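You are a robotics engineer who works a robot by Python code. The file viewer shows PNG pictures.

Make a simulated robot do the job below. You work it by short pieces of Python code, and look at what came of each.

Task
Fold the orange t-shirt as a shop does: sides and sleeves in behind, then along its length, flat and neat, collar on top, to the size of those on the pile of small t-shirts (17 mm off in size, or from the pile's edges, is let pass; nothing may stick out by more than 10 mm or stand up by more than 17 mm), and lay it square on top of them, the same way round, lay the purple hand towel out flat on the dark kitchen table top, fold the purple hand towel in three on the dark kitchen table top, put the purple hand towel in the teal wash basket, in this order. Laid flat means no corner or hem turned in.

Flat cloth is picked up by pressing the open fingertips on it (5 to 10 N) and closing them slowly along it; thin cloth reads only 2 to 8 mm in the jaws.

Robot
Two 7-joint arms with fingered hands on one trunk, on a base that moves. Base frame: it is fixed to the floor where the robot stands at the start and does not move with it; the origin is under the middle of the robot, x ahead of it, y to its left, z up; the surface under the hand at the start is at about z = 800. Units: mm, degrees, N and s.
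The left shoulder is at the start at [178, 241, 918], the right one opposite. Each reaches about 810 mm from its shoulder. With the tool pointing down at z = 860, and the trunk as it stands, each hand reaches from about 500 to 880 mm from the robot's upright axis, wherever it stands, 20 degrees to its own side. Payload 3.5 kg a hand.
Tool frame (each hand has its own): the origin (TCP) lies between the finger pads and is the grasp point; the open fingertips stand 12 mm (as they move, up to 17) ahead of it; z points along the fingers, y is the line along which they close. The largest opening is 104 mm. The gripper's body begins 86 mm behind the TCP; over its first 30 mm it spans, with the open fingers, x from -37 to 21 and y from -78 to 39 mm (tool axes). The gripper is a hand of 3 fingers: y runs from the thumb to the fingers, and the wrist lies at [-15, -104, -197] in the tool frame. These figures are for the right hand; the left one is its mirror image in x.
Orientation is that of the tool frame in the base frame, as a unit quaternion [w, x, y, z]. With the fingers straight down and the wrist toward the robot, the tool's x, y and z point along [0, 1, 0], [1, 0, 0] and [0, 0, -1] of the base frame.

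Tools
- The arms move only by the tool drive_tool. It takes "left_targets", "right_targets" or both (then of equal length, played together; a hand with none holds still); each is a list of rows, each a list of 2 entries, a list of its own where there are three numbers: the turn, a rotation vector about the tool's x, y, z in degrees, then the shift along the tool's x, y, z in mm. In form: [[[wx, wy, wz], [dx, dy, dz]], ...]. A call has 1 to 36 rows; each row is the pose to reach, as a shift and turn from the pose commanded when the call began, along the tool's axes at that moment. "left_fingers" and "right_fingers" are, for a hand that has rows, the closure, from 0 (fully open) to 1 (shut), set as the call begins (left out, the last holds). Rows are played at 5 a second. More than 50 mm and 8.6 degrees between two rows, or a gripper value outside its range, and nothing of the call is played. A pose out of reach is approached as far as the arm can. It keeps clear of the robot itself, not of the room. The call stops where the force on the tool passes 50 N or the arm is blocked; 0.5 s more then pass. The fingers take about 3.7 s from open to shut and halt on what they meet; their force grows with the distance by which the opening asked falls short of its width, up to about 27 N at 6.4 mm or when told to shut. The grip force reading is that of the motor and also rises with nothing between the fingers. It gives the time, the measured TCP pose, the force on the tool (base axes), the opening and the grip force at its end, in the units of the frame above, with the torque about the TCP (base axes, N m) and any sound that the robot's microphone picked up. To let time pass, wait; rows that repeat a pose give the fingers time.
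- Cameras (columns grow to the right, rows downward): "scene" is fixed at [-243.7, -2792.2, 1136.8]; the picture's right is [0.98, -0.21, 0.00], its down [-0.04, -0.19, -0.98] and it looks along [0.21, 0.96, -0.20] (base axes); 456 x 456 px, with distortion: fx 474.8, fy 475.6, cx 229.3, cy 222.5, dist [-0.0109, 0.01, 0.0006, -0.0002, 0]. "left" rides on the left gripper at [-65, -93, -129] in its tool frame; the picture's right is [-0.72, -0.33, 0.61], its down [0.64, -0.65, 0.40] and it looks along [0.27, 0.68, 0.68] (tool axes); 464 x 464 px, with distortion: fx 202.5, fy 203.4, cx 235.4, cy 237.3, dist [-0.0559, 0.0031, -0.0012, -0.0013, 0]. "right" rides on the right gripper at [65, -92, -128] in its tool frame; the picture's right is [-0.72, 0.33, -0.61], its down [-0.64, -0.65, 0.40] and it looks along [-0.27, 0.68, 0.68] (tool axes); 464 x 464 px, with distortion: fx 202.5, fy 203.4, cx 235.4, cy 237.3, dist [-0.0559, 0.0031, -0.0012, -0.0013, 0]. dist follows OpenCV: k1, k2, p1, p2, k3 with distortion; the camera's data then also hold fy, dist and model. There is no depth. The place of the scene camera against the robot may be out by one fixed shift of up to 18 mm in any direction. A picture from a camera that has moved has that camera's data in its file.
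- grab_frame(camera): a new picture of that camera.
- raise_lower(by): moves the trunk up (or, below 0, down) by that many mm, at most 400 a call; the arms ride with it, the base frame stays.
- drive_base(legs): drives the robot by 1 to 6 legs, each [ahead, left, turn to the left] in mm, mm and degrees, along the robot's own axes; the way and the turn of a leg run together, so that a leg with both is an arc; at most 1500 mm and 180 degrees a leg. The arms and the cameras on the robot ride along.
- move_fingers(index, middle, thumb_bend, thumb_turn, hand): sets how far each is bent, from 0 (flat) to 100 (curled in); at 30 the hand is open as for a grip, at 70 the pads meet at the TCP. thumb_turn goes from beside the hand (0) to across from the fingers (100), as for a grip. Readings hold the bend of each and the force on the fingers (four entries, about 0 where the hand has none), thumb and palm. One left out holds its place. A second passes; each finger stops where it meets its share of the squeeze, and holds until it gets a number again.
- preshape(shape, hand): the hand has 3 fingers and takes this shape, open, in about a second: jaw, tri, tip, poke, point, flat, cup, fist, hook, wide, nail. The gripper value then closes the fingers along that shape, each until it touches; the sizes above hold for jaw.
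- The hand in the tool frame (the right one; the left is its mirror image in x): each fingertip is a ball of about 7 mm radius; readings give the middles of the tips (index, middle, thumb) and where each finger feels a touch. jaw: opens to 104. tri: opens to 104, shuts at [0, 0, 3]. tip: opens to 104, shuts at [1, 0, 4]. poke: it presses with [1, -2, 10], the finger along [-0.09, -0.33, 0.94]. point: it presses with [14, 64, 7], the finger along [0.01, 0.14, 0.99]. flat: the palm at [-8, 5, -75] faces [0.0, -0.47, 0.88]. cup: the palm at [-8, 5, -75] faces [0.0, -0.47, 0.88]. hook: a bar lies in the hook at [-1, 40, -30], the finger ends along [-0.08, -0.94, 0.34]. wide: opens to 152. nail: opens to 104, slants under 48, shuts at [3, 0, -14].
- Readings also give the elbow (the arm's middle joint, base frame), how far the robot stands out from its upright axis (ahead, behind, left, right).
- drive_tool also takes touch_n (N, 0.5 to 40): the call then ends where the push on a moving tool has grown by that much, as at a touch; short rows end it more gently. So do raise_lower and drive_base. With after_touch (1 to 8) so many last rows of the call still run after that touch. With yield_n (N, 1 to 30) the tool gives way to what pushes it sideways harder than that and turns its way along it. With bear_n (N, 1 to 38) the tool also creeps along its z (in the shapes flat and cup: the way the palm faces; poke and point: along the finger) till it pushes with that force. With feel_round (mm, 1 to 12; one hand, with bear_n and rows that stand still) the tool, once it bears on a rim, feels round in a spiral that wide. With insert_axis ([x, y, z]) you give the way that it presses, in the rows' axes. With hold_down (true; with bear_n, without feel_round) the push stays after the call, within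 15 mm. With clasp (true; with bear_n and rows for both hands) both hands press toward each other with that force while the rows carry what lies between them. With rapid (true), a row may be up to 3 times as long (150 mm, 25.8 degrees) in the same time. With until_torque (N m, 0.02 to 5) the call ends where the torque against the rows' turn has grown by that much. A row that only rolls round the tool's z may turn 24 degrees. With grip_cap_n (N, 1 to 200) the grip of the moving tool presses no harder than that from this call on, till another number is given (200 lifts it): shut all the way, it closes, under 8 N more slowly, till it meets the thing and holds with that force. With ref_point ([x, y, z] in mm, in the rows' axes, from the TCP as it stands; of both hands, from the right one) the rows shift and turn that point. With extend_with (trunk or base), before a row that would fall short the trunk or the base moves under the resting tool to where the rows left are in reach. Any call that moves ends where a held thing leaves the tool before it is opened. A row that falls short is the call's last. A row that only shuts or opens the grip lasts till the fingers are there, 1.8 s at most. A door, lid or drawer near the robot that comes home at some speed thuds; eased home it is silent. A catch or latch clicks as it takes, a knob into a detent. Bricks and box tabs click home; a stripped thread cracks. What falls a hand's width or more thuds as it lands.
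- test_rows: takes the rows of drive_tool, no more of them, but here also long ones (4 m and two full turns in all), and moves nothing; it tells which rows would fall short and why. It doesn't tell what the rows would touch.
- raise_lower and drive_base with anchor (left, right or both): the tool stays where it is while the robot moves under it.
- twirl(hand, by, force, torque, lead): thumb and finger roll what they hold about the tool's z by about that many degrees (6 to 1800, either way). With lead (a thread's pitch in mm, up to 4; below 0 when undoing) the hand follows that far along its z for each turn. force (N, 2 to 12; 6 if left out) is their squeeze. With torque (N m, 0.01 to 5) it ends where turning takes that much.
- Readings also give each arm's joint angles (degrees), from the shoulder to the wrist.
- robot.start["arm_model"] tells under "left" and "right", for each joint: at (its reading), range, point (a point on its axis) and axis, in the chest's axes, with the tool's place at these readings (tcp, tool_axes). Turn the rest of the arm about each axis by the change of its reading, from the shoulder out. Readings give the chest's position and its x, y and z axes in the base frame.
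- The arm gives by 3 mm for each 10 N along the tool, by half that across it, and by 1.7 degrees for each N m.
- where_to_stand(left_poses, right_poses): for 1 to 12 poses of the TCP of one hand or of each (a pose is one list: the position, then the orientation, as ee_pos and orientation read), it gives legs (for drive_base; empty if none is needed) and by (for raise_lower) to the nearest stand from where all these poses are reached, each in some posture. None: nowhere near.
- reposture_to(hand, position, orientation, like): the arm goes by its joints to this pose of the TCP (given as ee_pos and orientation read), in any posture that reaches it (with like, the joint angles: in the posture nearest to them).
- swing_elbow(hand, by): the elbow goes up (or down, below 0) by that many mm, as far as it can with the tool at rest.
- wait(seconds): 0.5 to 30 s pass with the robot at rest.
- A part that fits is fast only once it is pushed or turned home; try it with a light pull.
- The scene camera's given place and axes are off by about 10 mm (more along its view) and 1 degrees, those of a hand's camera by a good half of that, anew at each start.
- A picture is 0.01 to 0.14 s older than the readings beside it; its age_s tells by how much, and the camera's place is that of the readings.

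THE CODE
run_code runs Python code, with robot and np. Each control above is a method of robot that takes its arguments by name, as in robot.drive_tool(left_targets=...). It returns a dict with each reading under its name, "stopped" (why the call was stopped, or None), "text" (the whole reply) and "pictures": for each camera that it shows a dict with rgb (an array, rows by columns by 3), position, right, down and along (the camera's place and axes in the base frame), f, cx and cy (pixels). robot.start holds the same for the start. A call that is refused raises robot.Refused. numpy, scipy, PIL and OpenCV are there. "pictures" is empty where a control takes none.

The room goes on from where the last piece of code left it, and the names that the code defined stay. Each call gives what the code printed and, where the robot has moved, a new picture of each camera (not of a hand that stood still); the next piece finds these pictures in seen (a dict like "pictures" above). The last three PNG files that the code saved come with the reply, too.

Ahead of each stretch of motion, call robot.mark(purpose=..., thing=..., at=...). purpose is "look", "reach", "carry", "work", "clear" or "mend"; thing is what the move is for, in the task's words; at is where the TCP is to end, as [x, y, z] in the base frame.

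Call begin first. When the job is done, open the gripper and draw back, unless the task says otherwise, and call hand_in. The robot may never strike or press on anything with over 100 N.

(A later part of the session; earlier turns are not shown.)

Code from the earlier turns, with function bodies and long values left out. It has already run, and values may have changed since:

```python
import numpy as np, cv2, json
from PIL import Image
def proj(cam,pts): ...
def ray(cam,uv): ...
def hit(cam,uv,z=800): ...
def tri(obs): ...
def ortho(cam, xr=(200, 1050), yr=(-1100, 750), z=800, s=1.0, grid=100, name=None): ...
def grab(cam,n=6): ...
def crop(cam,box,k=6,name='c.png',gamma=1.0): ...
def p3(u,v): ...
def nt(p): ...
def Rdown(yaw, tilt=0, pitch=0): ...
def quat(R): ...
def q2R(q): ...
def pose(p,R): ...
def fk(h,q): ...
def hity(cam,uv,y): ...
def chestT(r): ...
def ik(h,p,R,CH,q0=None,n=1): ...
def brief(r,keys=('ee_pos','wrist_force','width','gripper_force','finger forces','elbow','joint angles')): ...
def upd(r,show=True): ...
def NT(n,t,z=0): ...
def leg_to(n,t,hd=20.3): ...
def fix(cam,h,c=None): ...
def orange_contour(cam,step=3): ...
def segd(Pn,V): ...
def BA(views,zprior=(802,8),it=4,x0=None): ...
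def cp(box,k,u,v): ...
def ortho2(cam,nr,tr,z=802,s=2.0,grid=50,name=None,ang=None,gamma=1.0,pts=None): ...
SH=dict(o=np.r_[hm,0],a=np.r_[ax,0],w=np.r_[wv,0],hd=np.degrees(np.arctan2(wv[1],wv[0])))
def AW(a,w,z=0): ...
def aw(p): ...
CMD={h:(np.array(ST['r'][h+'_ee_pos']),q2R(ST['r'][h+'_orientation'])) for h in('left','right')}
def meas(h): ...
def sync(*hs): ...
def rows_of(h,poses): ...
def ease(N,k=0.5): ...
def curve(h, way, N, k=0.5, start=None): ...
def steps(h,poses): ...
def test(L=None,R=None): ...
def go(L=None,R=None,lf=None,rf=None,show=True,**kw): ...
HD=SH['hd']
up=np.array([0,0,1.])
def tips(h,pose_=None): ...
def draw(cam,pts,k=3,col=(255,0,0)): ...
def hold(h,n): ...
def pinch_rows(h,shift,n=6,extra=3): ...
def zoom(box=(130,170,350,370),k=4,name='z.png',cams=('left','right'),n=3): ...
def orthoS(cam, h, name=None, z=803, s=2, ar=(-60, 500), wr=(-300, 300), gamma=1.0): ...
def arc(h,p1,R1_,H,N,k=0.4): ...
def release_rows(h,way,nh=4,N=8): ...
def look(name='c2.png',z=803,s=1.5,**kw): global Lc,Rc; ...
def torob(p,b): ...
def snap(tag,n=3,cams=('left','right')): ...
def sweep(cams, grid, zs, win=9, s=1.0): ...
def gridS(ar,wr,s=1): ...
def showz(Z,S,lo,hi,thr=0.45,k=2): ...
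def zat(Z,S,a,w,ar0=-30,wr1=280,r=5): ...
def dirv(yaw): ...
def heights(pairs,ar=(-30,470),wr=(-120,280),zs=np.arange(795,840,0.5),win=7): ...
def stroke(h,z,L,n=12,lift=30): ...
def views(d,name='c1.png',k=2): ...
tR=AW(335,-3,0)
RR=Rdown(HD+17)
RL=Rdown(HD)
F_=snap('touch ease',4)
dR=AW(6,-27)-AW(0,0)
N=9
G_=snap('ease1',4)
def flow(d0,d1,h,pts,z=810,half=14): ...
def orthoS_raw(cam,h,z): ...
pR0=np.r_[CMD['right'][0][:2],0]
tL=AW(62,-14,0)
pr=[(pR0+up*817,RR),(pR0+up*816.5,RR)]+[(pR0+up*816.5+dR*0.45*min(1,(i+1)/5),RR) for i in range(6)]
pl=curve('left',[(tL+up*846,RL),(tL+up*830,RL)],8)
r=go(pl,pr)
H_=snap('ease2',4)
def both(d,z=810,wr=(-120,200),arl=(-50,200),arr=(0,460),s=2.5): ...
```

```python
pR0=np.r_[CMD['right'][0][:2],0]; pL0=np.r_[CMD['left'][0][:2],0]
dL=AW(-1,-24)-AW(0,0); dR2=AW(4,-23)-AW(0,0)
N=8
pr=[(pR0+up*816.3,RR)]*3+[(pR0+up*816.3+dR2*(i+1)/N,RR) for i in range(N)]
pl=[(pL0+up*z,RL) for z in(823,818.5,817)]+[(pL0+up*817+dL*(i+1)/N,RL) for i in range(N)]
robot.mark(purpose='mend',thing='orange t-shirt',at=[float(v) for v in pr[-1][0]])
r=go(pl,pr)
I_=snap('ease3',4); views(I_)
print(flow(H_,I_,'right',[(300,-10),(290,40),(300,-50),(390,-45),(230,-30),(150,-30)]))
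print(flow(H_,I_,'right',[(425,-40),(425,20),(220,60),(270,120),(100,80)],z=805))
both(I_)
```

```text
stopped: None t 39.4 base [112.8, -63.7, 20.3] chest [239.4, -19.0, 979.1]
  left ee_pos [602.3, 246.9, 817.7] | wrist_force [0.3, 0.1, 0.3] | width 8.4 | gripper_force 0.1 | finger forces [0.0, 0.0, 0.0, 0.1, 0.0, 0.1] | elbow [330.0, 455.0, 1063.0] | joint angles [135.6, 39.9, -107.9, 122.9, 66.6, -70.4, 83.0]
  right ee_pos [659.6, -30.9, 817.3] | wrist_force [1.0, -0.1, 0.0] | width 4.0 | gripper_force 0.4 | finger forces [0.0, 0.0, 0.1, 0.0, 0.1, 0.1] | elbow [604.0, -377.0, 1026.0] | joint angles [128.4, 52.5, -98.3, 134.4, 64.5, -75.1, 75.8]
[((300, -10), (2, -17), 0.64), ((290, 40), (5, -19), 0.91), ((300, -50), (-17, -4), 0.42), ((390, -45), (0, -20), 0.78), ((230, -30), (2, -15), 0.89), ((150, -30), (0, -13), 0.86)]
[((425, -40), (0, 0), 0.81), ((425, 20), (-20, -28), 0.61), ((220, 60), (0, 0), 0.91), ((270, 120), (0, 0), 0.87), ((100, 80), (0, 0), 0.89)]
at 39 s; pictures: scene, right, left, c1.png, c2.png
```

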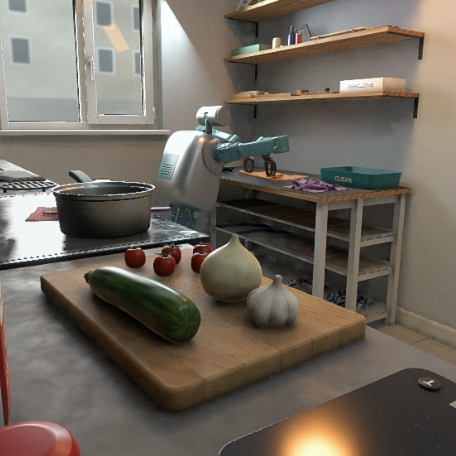

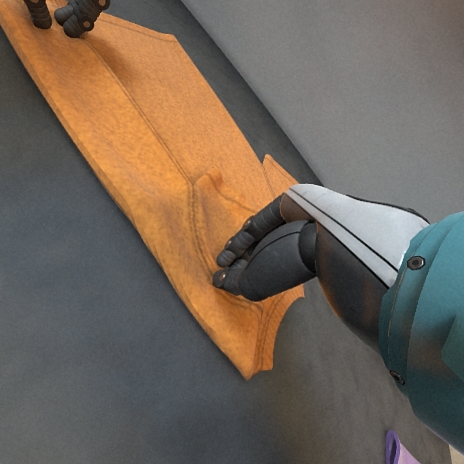

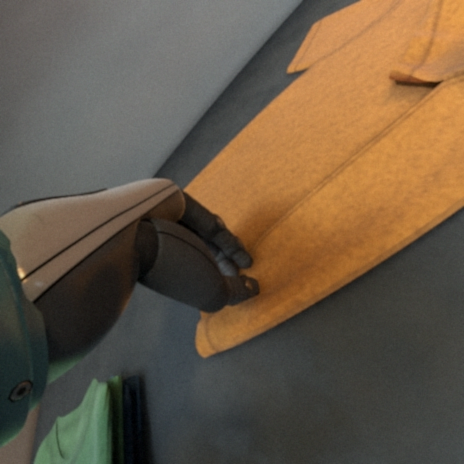

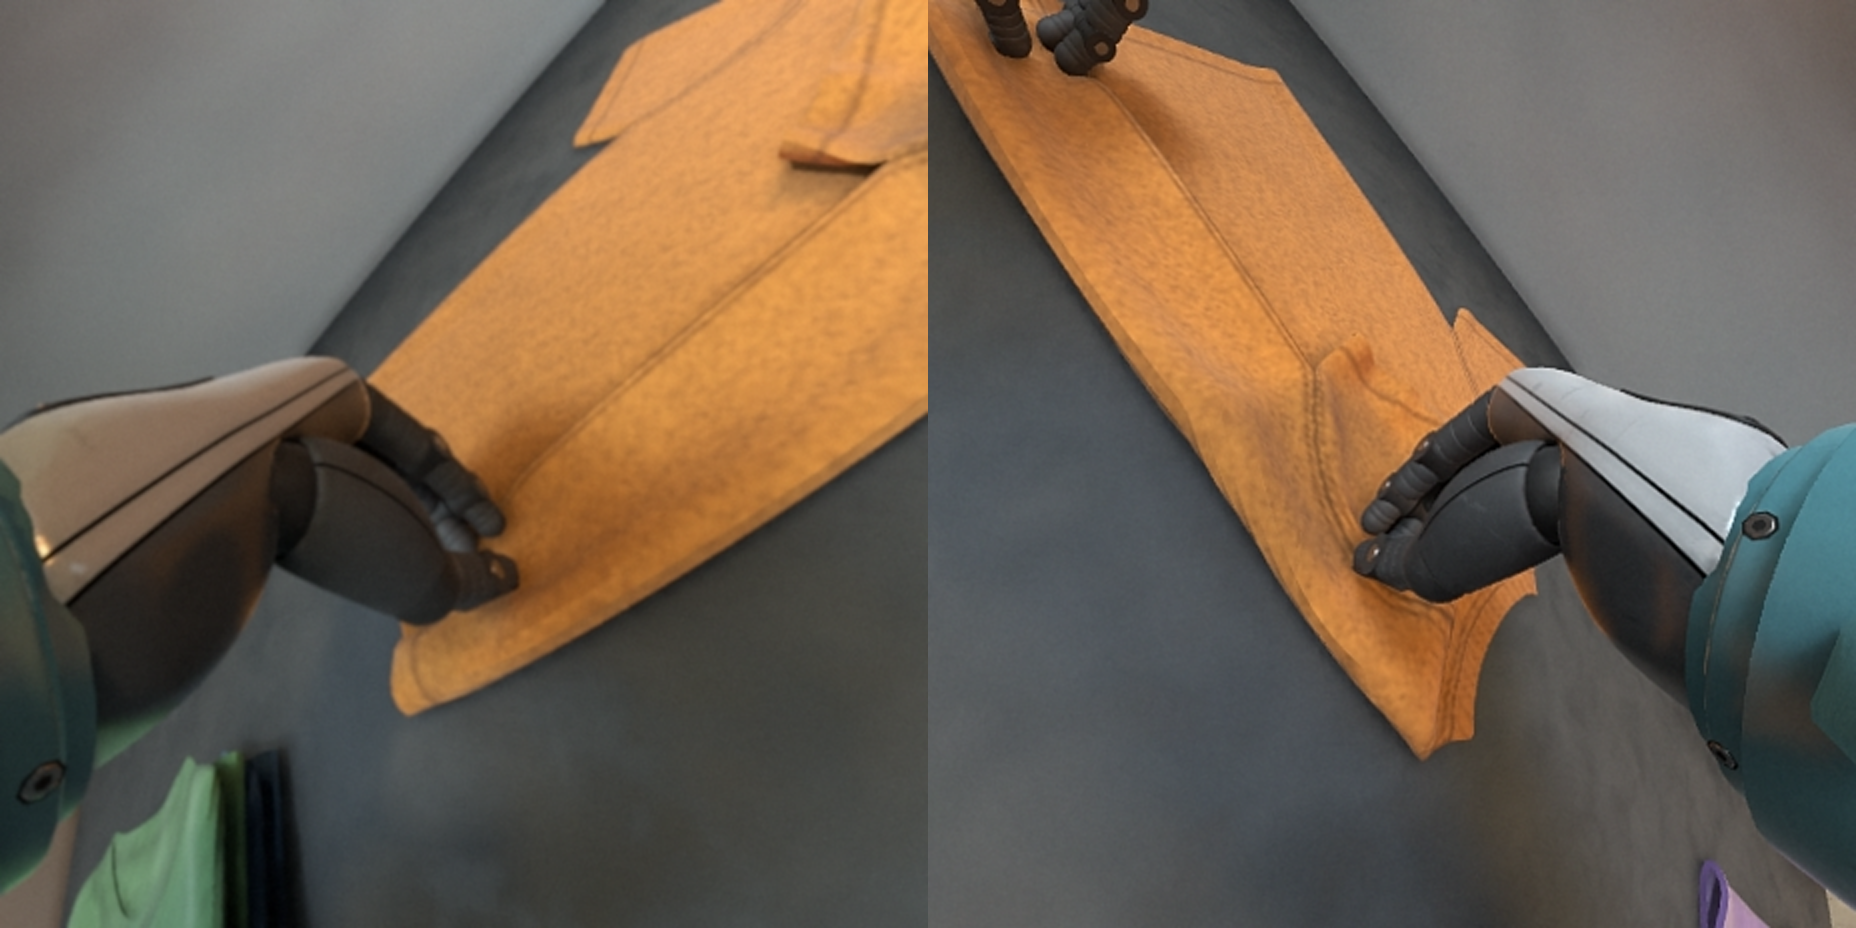

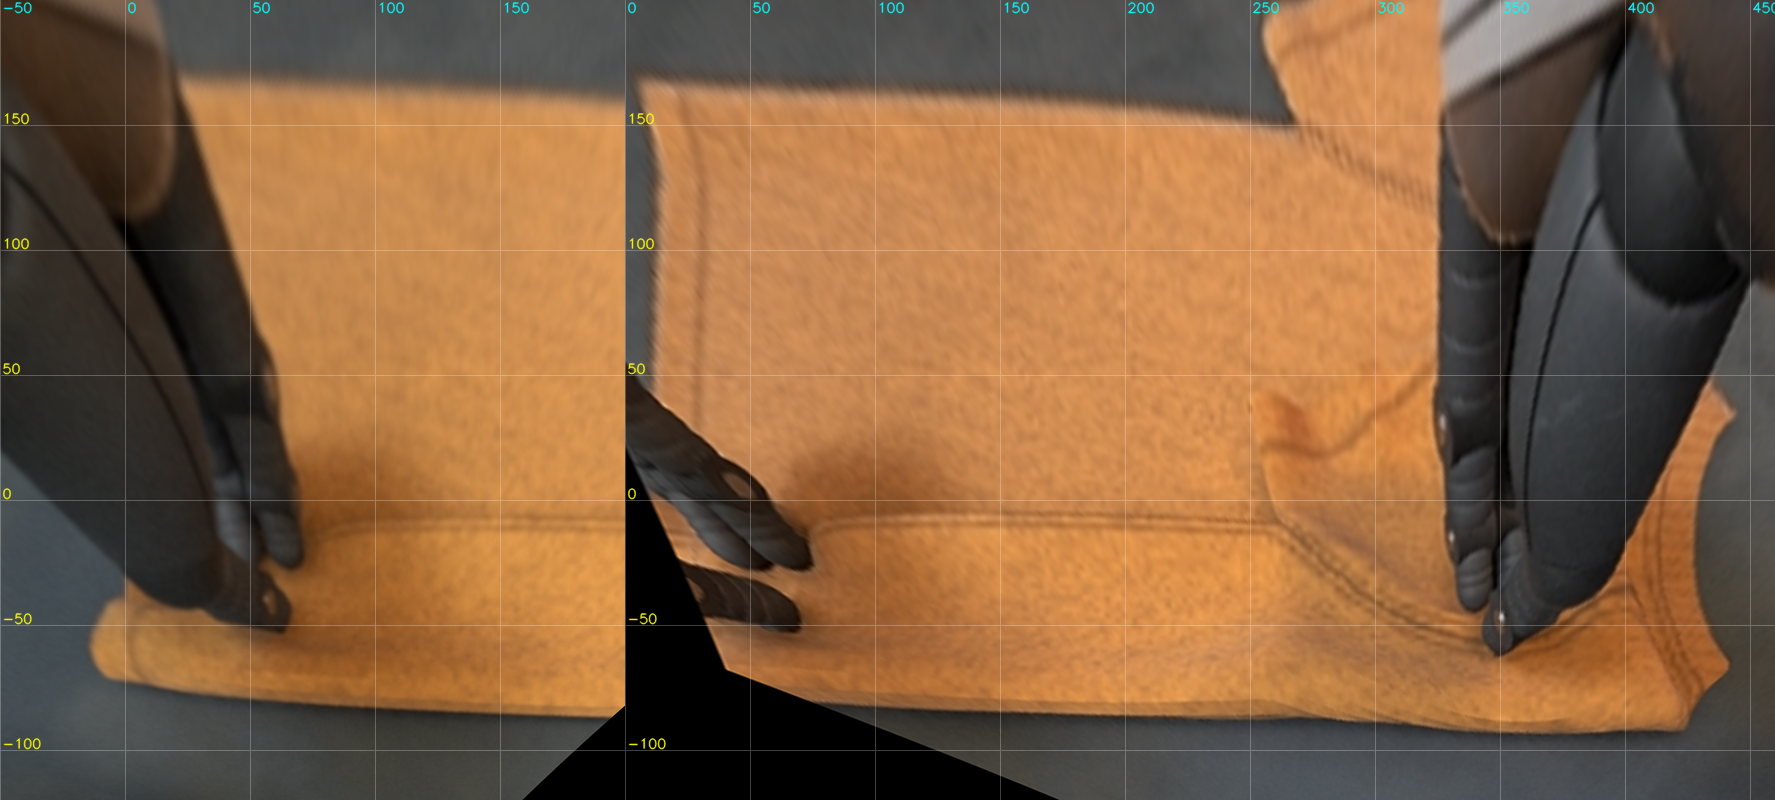

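```python
pR0=np.r_[CMD['right'][0][:2],0]; pL0=np.r_[CMD['left'][0][:2],0]
dL=AW(-1,-10)-AW(0,0); dR2=AW(1,-9)-AW(0,0)
pr=[(pR0+up*816.3+dR2*(i+1)/3,RR) for i in range(3)]+[(pR0+dR2+up*z,RR) for z in(822,840)]
pl=[(pL0+up*817+dL*(i+1)/3,RL) for i in range(3)]+[(pL0+dL+up*z,RL) for z in(823,841)]
pl+=curve('left',[(AW(45,-10,885),RL)],3,k=0,start=pl[-1]); pr+=curve('right',[(AW(340,-20,885),Rdown(HD+20))],3,k=0,start=pr[-1])
r=go(pl,pr,show=False)
J_=snap('after ease',4)
robot.mark(purpose='reach',thing='orange t-shirt',at=[float(v) for v in AW(327,228,815)])
gL=(AW(25,154,0),Rdown(HD)); gR=(AW(320,241,0)-15*dirv(HD+31),Rdown(HD+31))
pl=curve('left',[(AW(30,110,885),RL),(gL[0]+up*845,gL[1])],9); pr=curve('right',[(AW(330,170,885),Rdown(HD+29)),(gR[0]+up*845,gR[1])],9)
txt=robot.test_rows(left_targets=rows_of('left',pl+[(gL[0]+up*812,gL[1])]),right_targets=rows_of('right',pr+[(gR[0]+up*812,gR[1])]))['text'];print(txt)
views(J_)
Image.fromarray(np.hstack([orthoS(J_['left'],'left',s=2.5,z=810,ar=(-50,200),wr=(-120,200)),orthoS(J_['right'],'right',s=2.5,z=810,ar=(0,460),wr=(-120,200))])).save('c2.png')
```

```text
every row is in reach
left fingertips at the last pose, as now bent (base frame): [[791.0, 326.0, 808.0], [787.0, 342.0, 808.0], [767.0, 326.0, 809.0]]
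right fingertips at the last pose, as now bent (base frame): [[928.0, 66.0, 808.0], [940.0, 54.0, 808.0], [916.0, 45.0, 809.0]]
at 42 s; pictures: scene, right, left, c1.png, c2.png
```

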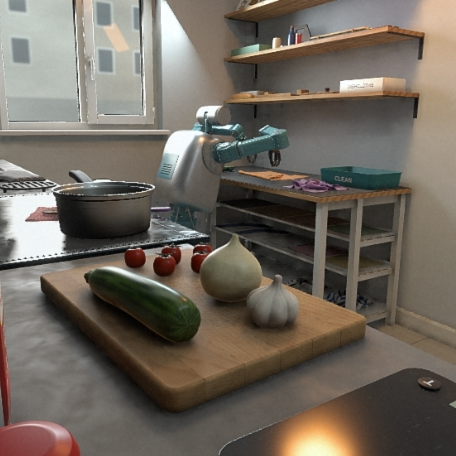

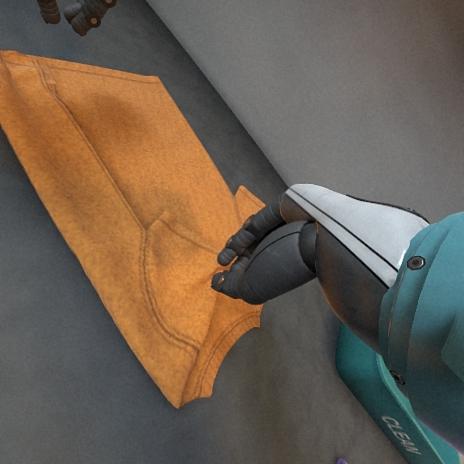

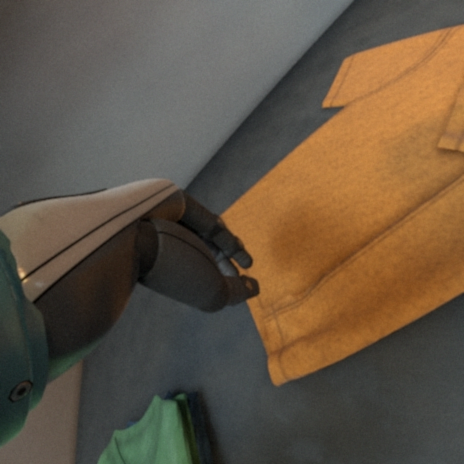

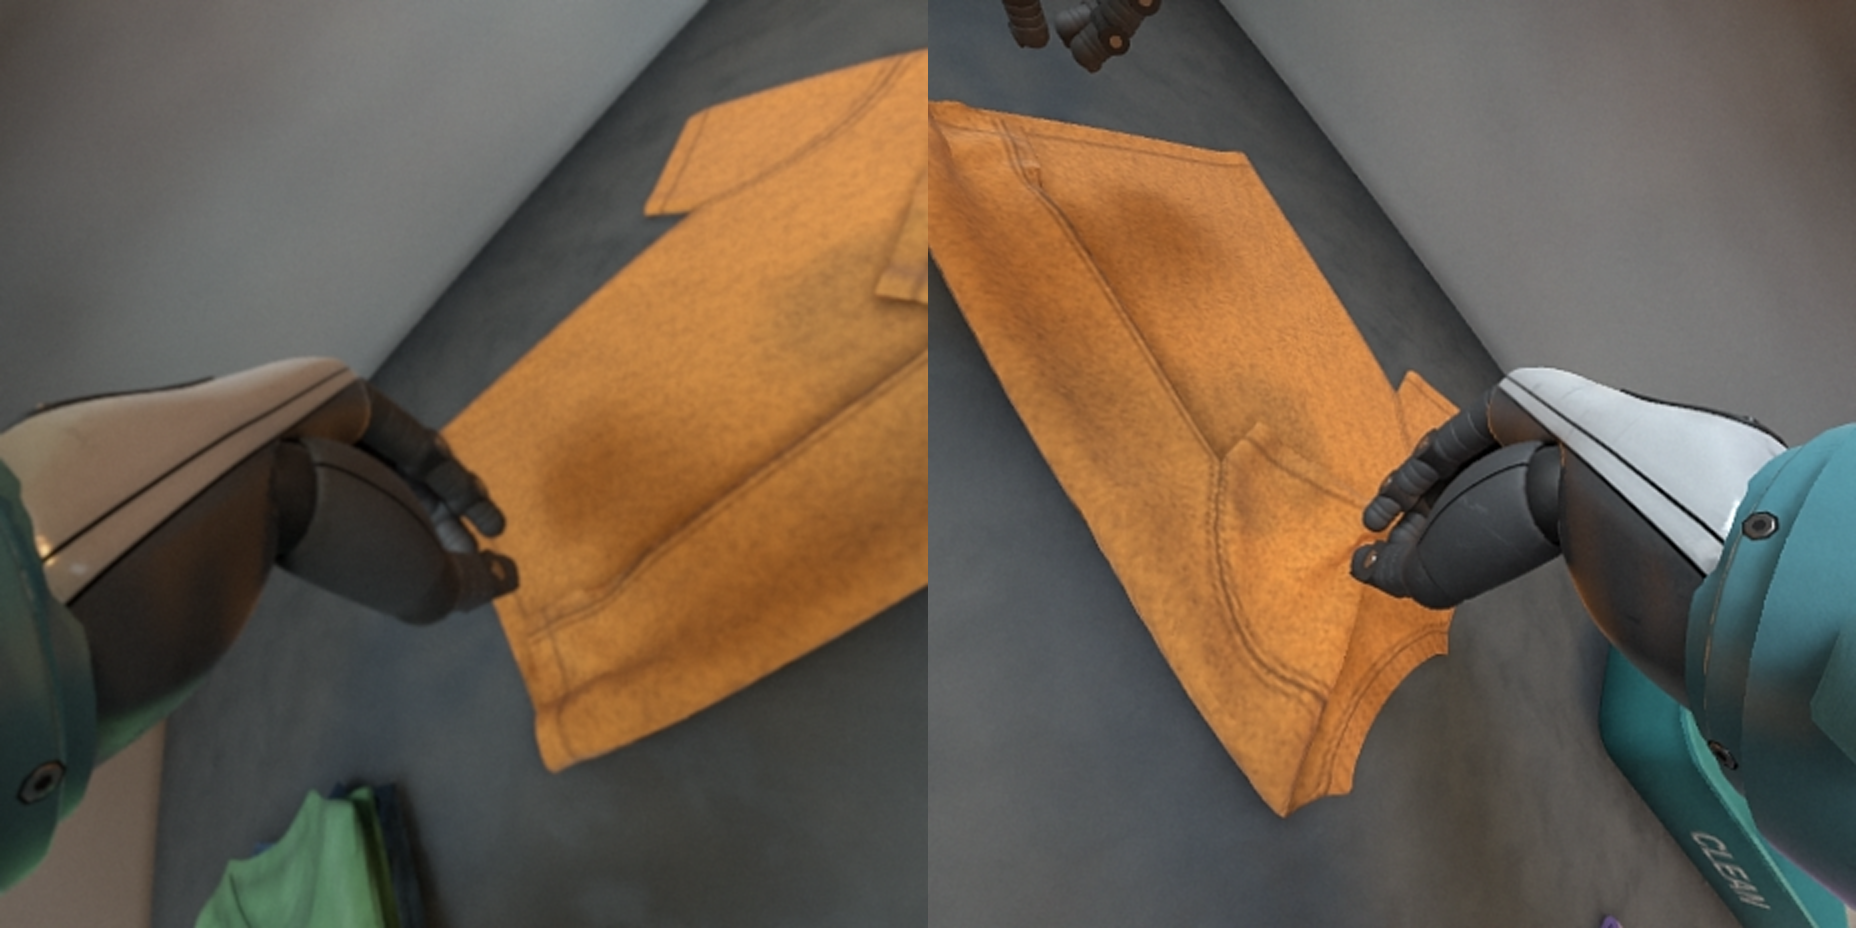

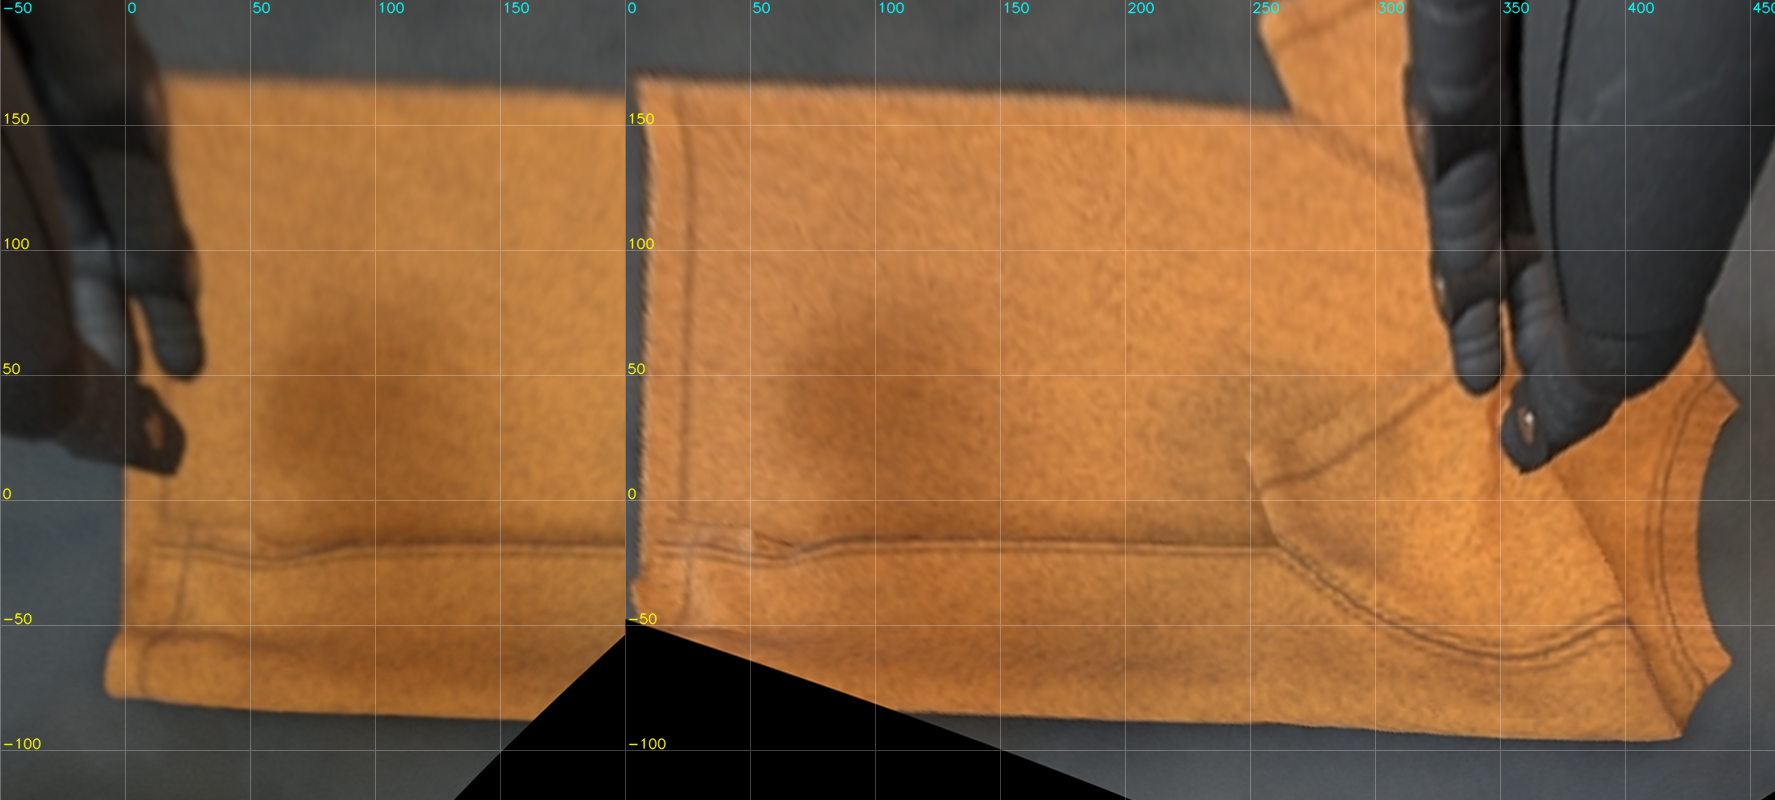

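```python
r=go(pl,pr,lf=0.76,rf=0.76)
K_=snap('far hover',4)
def tipview(d,z=806,name='c1.png',poses=None,box=(130,170,350,370),k=4):
    ims=[]
    for h in('left','right'):
        if h not in d: continue
        tp=tips(h,poses[h] if poses else None);g=tp.copy();g[:,2]=z
        ims.append(draw(fix(d[h],h),g,k=k)[box[1]*k:box[3]*k,box[0]*k:box[2]*k]); print(h,aw(g)[:,:2].tolist())
    Image.fromarray(np.hstack(ims)).save(name)
tipview(K_)
Image.fromarray(np.hstack([orthoS(K_['left'],'left',s=4,z=808,ar=(-50,150),wr=(80,280)),orthoS(K_['right'],'right',s=4,z=806,ar=(220,420),wr=(80,280))])).save('c2.png')
```

```text
stopped: None t 43.8 base [112.8, -63.7, 20.3] chest [239.3, -19.1, 979.2]
  left ee_pos [778.9, 328.8, 845.5] | wrist_force [-0.2, 0.8, -0.1] | width 24.0 | gripper_force 0.1 | finger forces [0.1, 0.0, 0.1, 0.0, 0.0, 0.1] | elbow [405.0, 394.0, 1042.0] | joint angles [127.3, 22.5, -103.9, 66.2, 82.3, -59.6, 42.4]
  right ee_pos [925.2, 54.3, 845.3] | wrist_force [-0.6, 0.1, -0.1] | width 26.8 | gripper_force 0.1 | finger forces [0.1, 0.0, 0.0, 0.0, 0.0, 0.0] | elbow [638.0, -194.0, 1007.0] | joint angles [118.6, 17.2, -88.2, 38.8, 93.1, -60.4, -3.5]
left [[31.108522379235207, 172.39122207029962], [13.709411798641243, 173.70325328500883], [24.081446255176406, 133.5991453619071]]
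right [[311.2279290213787, 242.14932836900036], [326.24138045412246, 249.97206327780748], [336.6579389987124, 210.7563105274025]]
at 44 s; pictures: scene, right, left, c1.png, c2.png
```

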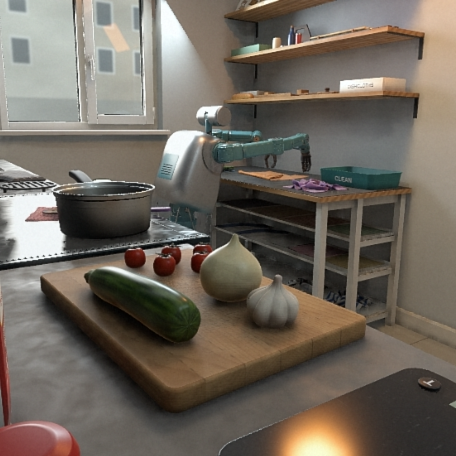

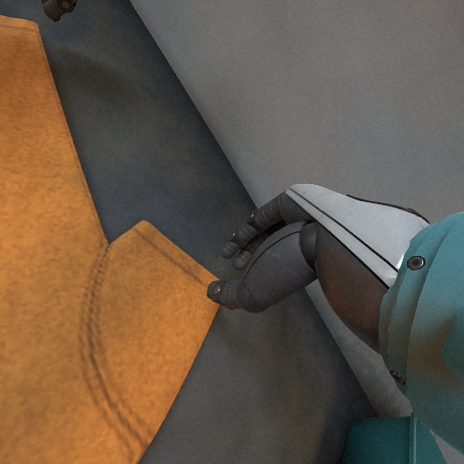

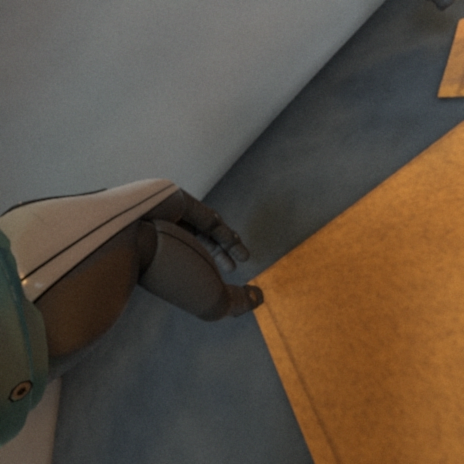

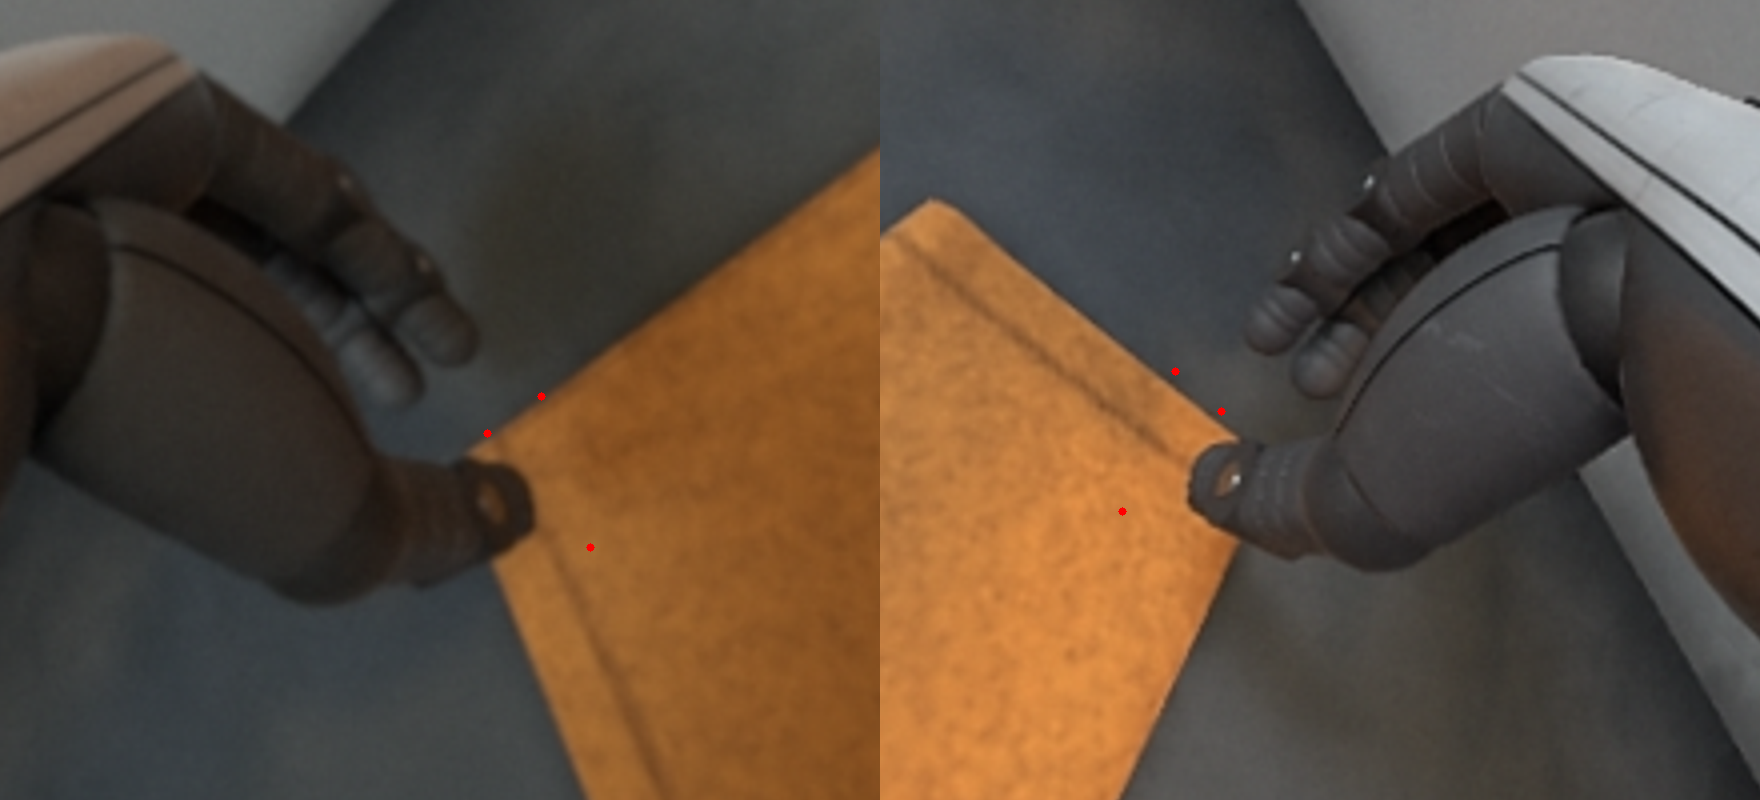

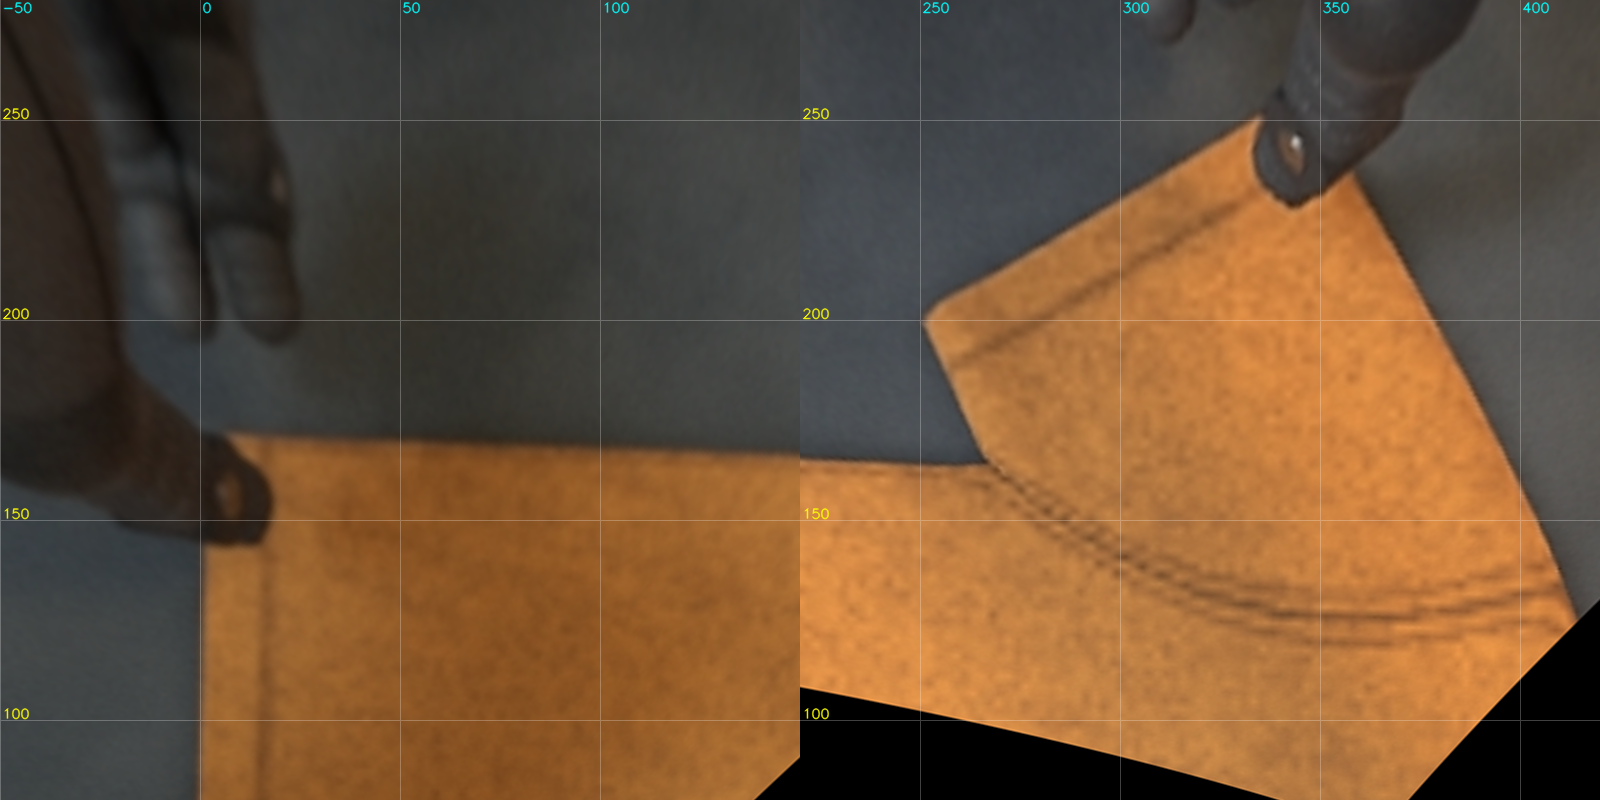

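```python
gL=(AW(25,157,817),Rdown(HD)); gR=(gR[0]*[1,1,0]+up*817,gR[1])
r=go(curve('left',[gL],3),curve('right',[gR],3),show=False)
r=go(hold('left',5),hold('right',5),bear_n=6)
robot.mark(purpose='work',thing='orange t-shirt',at=[float(v) for v in CMD['right'][0]])
r=go(pinch_rows('left',-10,4,3),pinch_rows('right',-11,4,3),lf=1,rf=1,bear_n=6)
print(r['left_fingertips'],r['right_fingertips'])
for h in('left','right'): print(h,aw(meas(h)[0]),aw(tips(h)).tolist())
M_=snap('far pinch',4); zoom()
Image.fromarray(np.hstack([orthoS(M_['left'],'left',s=4,z=808,ar=(-50,150),wr=(80,280)),orthoS(M_['right'],'right',s=4,z=806,ar=(220,420),wr=(80,280))])).save('c2.png')
```

```text
stopped: None t 46.5 base [112.8, -63.7, 20.3] chest [238.2, -19.4, 979.4]
  left ee_pos [781.9, 329.1, 813.4] | wrist_force [0.0, 0.9, 6.4] | width 24.0 | gripper_force 0.1 | finger forces [0.1, 0.0, 0.0, 0.1, 0.1, 0.0] | elbow [410.0, 395.0, 1024.0] | joint angles [123.8, 22.3, -104.3, 66.0, 79.4, -56.9, 44.0]
  right ee_pos [924.6, 53.7, 813.0] | wrist_force [-0.3, -0.4, 9.0] | width 25.2 | gripper_force 0.0 | finger forces [0.1, 0.1, 0.0, 0.1, 0.0, 0.0] | elbow [640.0, -199.0, 989.0] | joint angles [115.2, 18.3, -88.1, 40.9, 91.3, -57.3, -2.5]
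stopped: None t 48.4 base [112.7, -63.7, 20.3] chest [238.2, -19.3, 979.3]
  left ee_pos [771.9, 326.4, 813.4] | wrist_force [-1.5, 0.0, 5.5] | width 0.0 | gripper_force 27.1 | finger forces [0.1, 0.1, 0.0, 0.0, 0.0, 0.0] | elbow [403.0, 403.0, 1027.0] | joint angles [124.5, 24.2, -104.7, 70.6, 77.8, -57.3, 47.0]
  right ee_pos [916.4, 46.2, 813.5] | wrist_force [-2.1, -1.6, 5.4] | width 0.0 | gripper_force 27.0 | finger forces [0.1, 0.0, 0.0, 0.1, 0.1, 0.0] | elbow [642.0, -220.0, 990.0] | joint angles [115.4, 22.3, -88.7, 48.4, 89.7, -57.0, 1.6]
[[-6.9, 4.2, 4.8], [7.8, 3.2, 3.0], [0.3, -6.9, 2.9]] [[5.8, 2.0, 3.9], [-11.2, -0.5, 4.1], [-1.5, -7.4, 2.8]]
left [ 25.4 146.2 813.4] [[32.30638801869426, 150.43873270211427, 808.6], [17.607263981236752, 149.42593828494984, 810.4], [25.116052122544513, 139.33247006788213, 810.5]]
right [332.5 217.7 813.5] [[326.4482110956065, 216.48464740135037, 809.6081374330925], [342.31795375485507, 223.0720530036849, 809.3905245668454], [337.5416958499166, 212.16786904450328, 810.6851799688106]]
at 49 s; pictures: scene, right, left, z.png, c2.png
```

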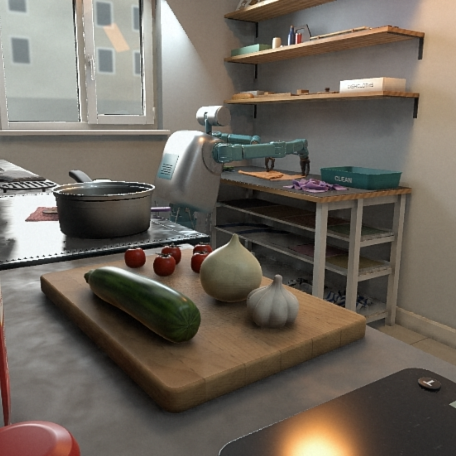

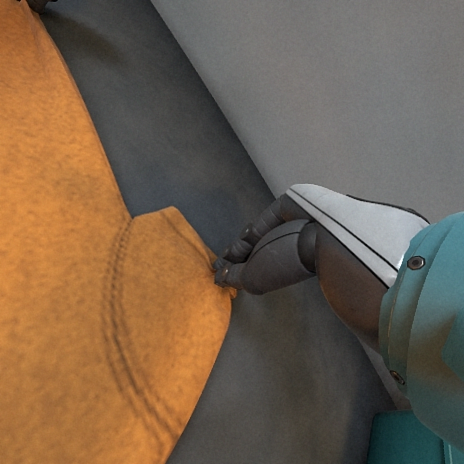

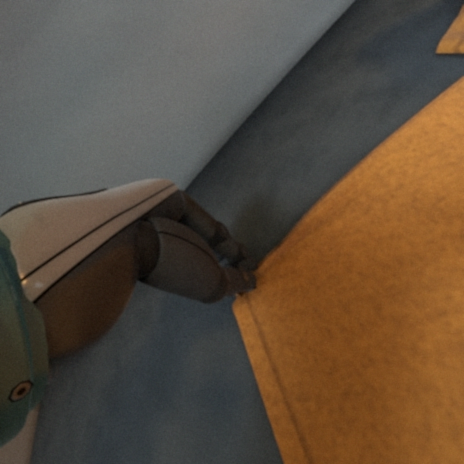

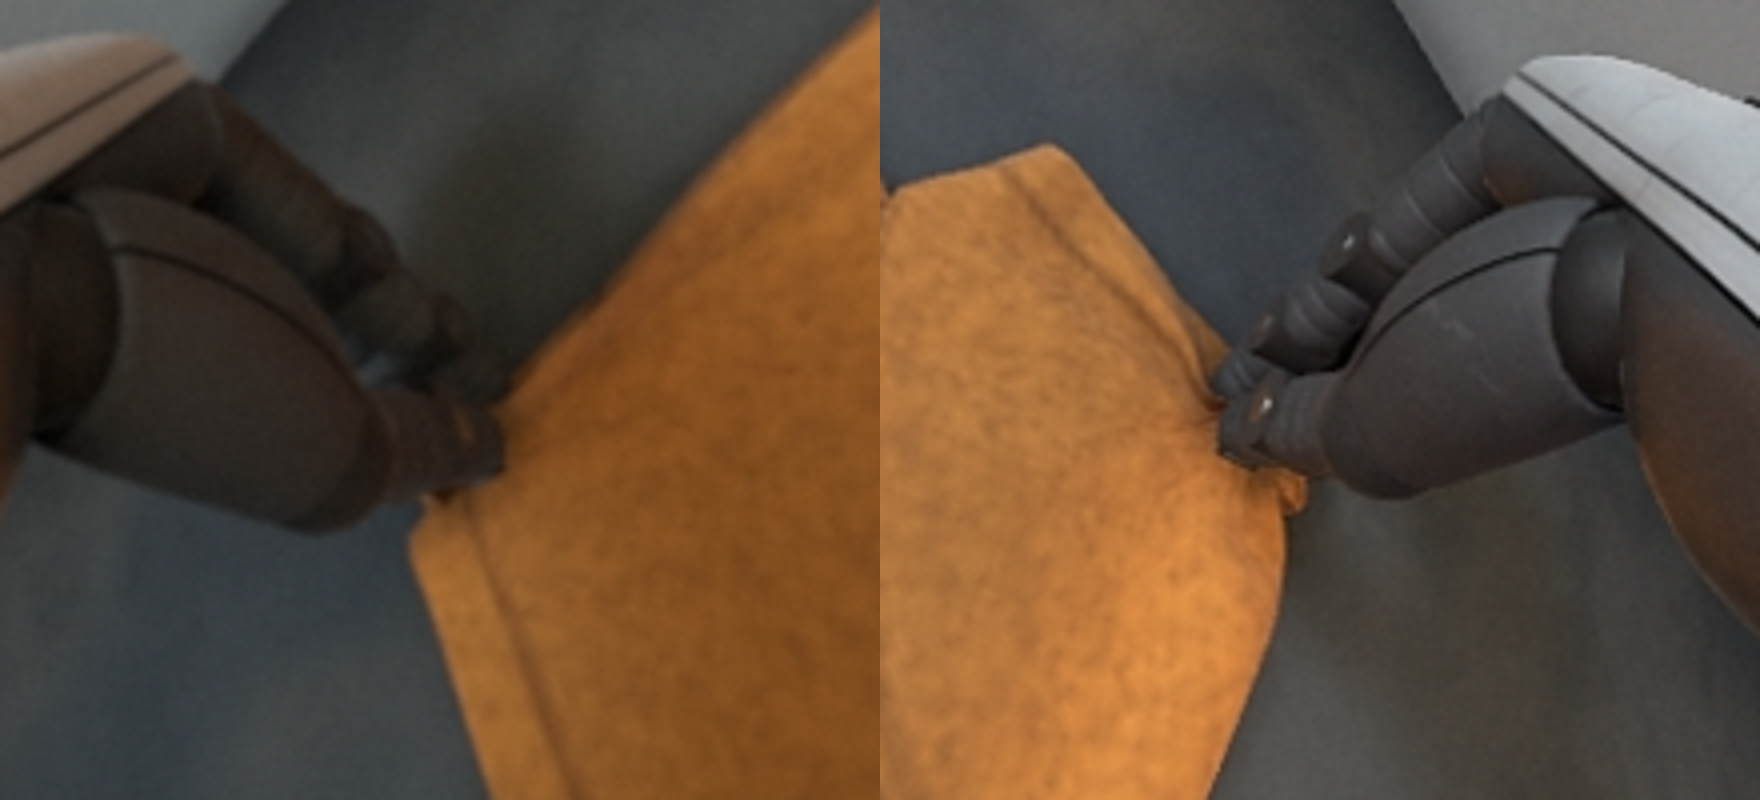

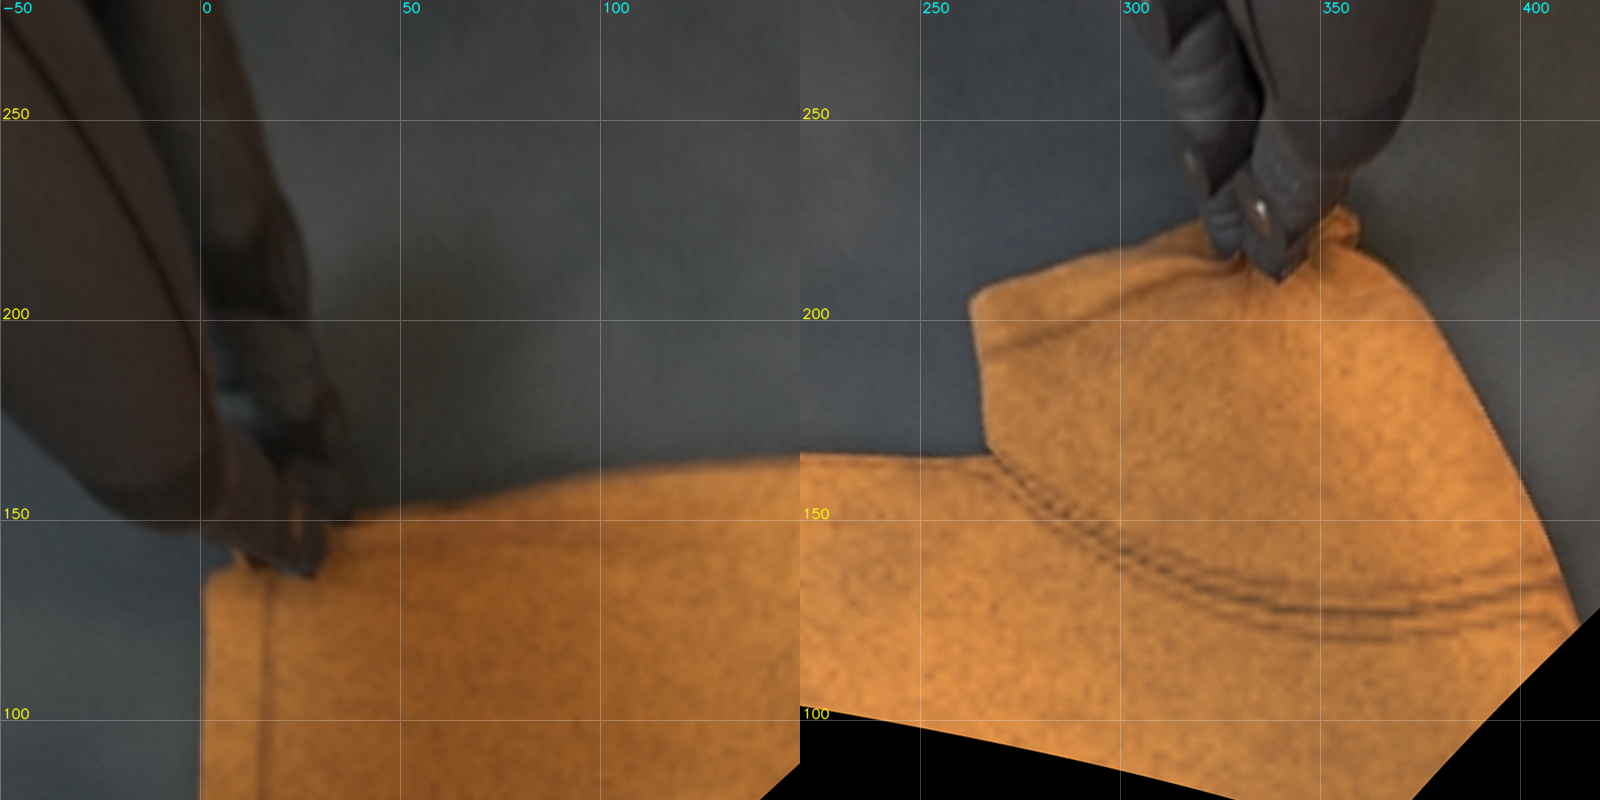

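```python
AL=arc('left',AW(21.5,55,823),Rdown(HD-4),30,16); AR=arc('right',AW(324,-33,829),Rdown(HD-35),82,16)
print(steps('left',AL),steps('right',AR))
txt=robot.test_rows(left_targets=rows_of('left',AL),right_targets=rows_of('right',AR))['text'];print(txt)
robot.mark(purpose='work',thing='orange t-shirt',at=[float(v) for v in AR[-1][0]])
r=go(AL[:7],AR[:7])
N_=snap('far arc',3); views(N_)
```

```text
(np.float64(9.497496555678522), np.float64(0.30988820776228854)) (np.float64(25.899535720628265), np.float64(5.043132123683772))
every row is in reach
left fingertips at the last pose, as now bent (base frame): [[688.0, 302.0, 814.0], [684.0, 317.0, 816.0], [677.0, 307.0, 816.0]]
right fingertips at the last pose, as now bent (base frame): [[675.0, -3.0, 820.0], [668.0, -19.0, 820.0], [666.0, -7.0, 821.0]]
stopped: None t 51.5 base [112.8, -63.7, 20.3] chest [239.2, -19.0, 979.7]
  left ee_pos [737.2, 319.6, 842.6] | wrist_force [0.5, -0.1, -0.3] | width 0.0 | gripper_force 27.4 | finger forces [0.0, 0.0, 0.0, 0.1, 0.0, 0.1] | elbow [376.0, 425.0, 1045.0] | joint angles [128.7, 30.4, -103.3, 82.4, 77.4, -61.4, 50.2]
  right ee_pos [820.2, 24.6, 894.5] | wrist_force [0.5, 0.7, -0.1] | width 0.0 | gripper_force 27.2 | finger forces [0.0, 0.0, 0.0, 0.1, 0.0, 0.0] | elbow [628.0, -282.0, 1056.0] | joint angles [130.8, 33.2, -95.2, 87.9, 74.1, -76.0, 60.1]
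  ! right off by [ 1.4 -0.4 -4.8]
at 53 s; pictures: scene, right, left, c1.png
```

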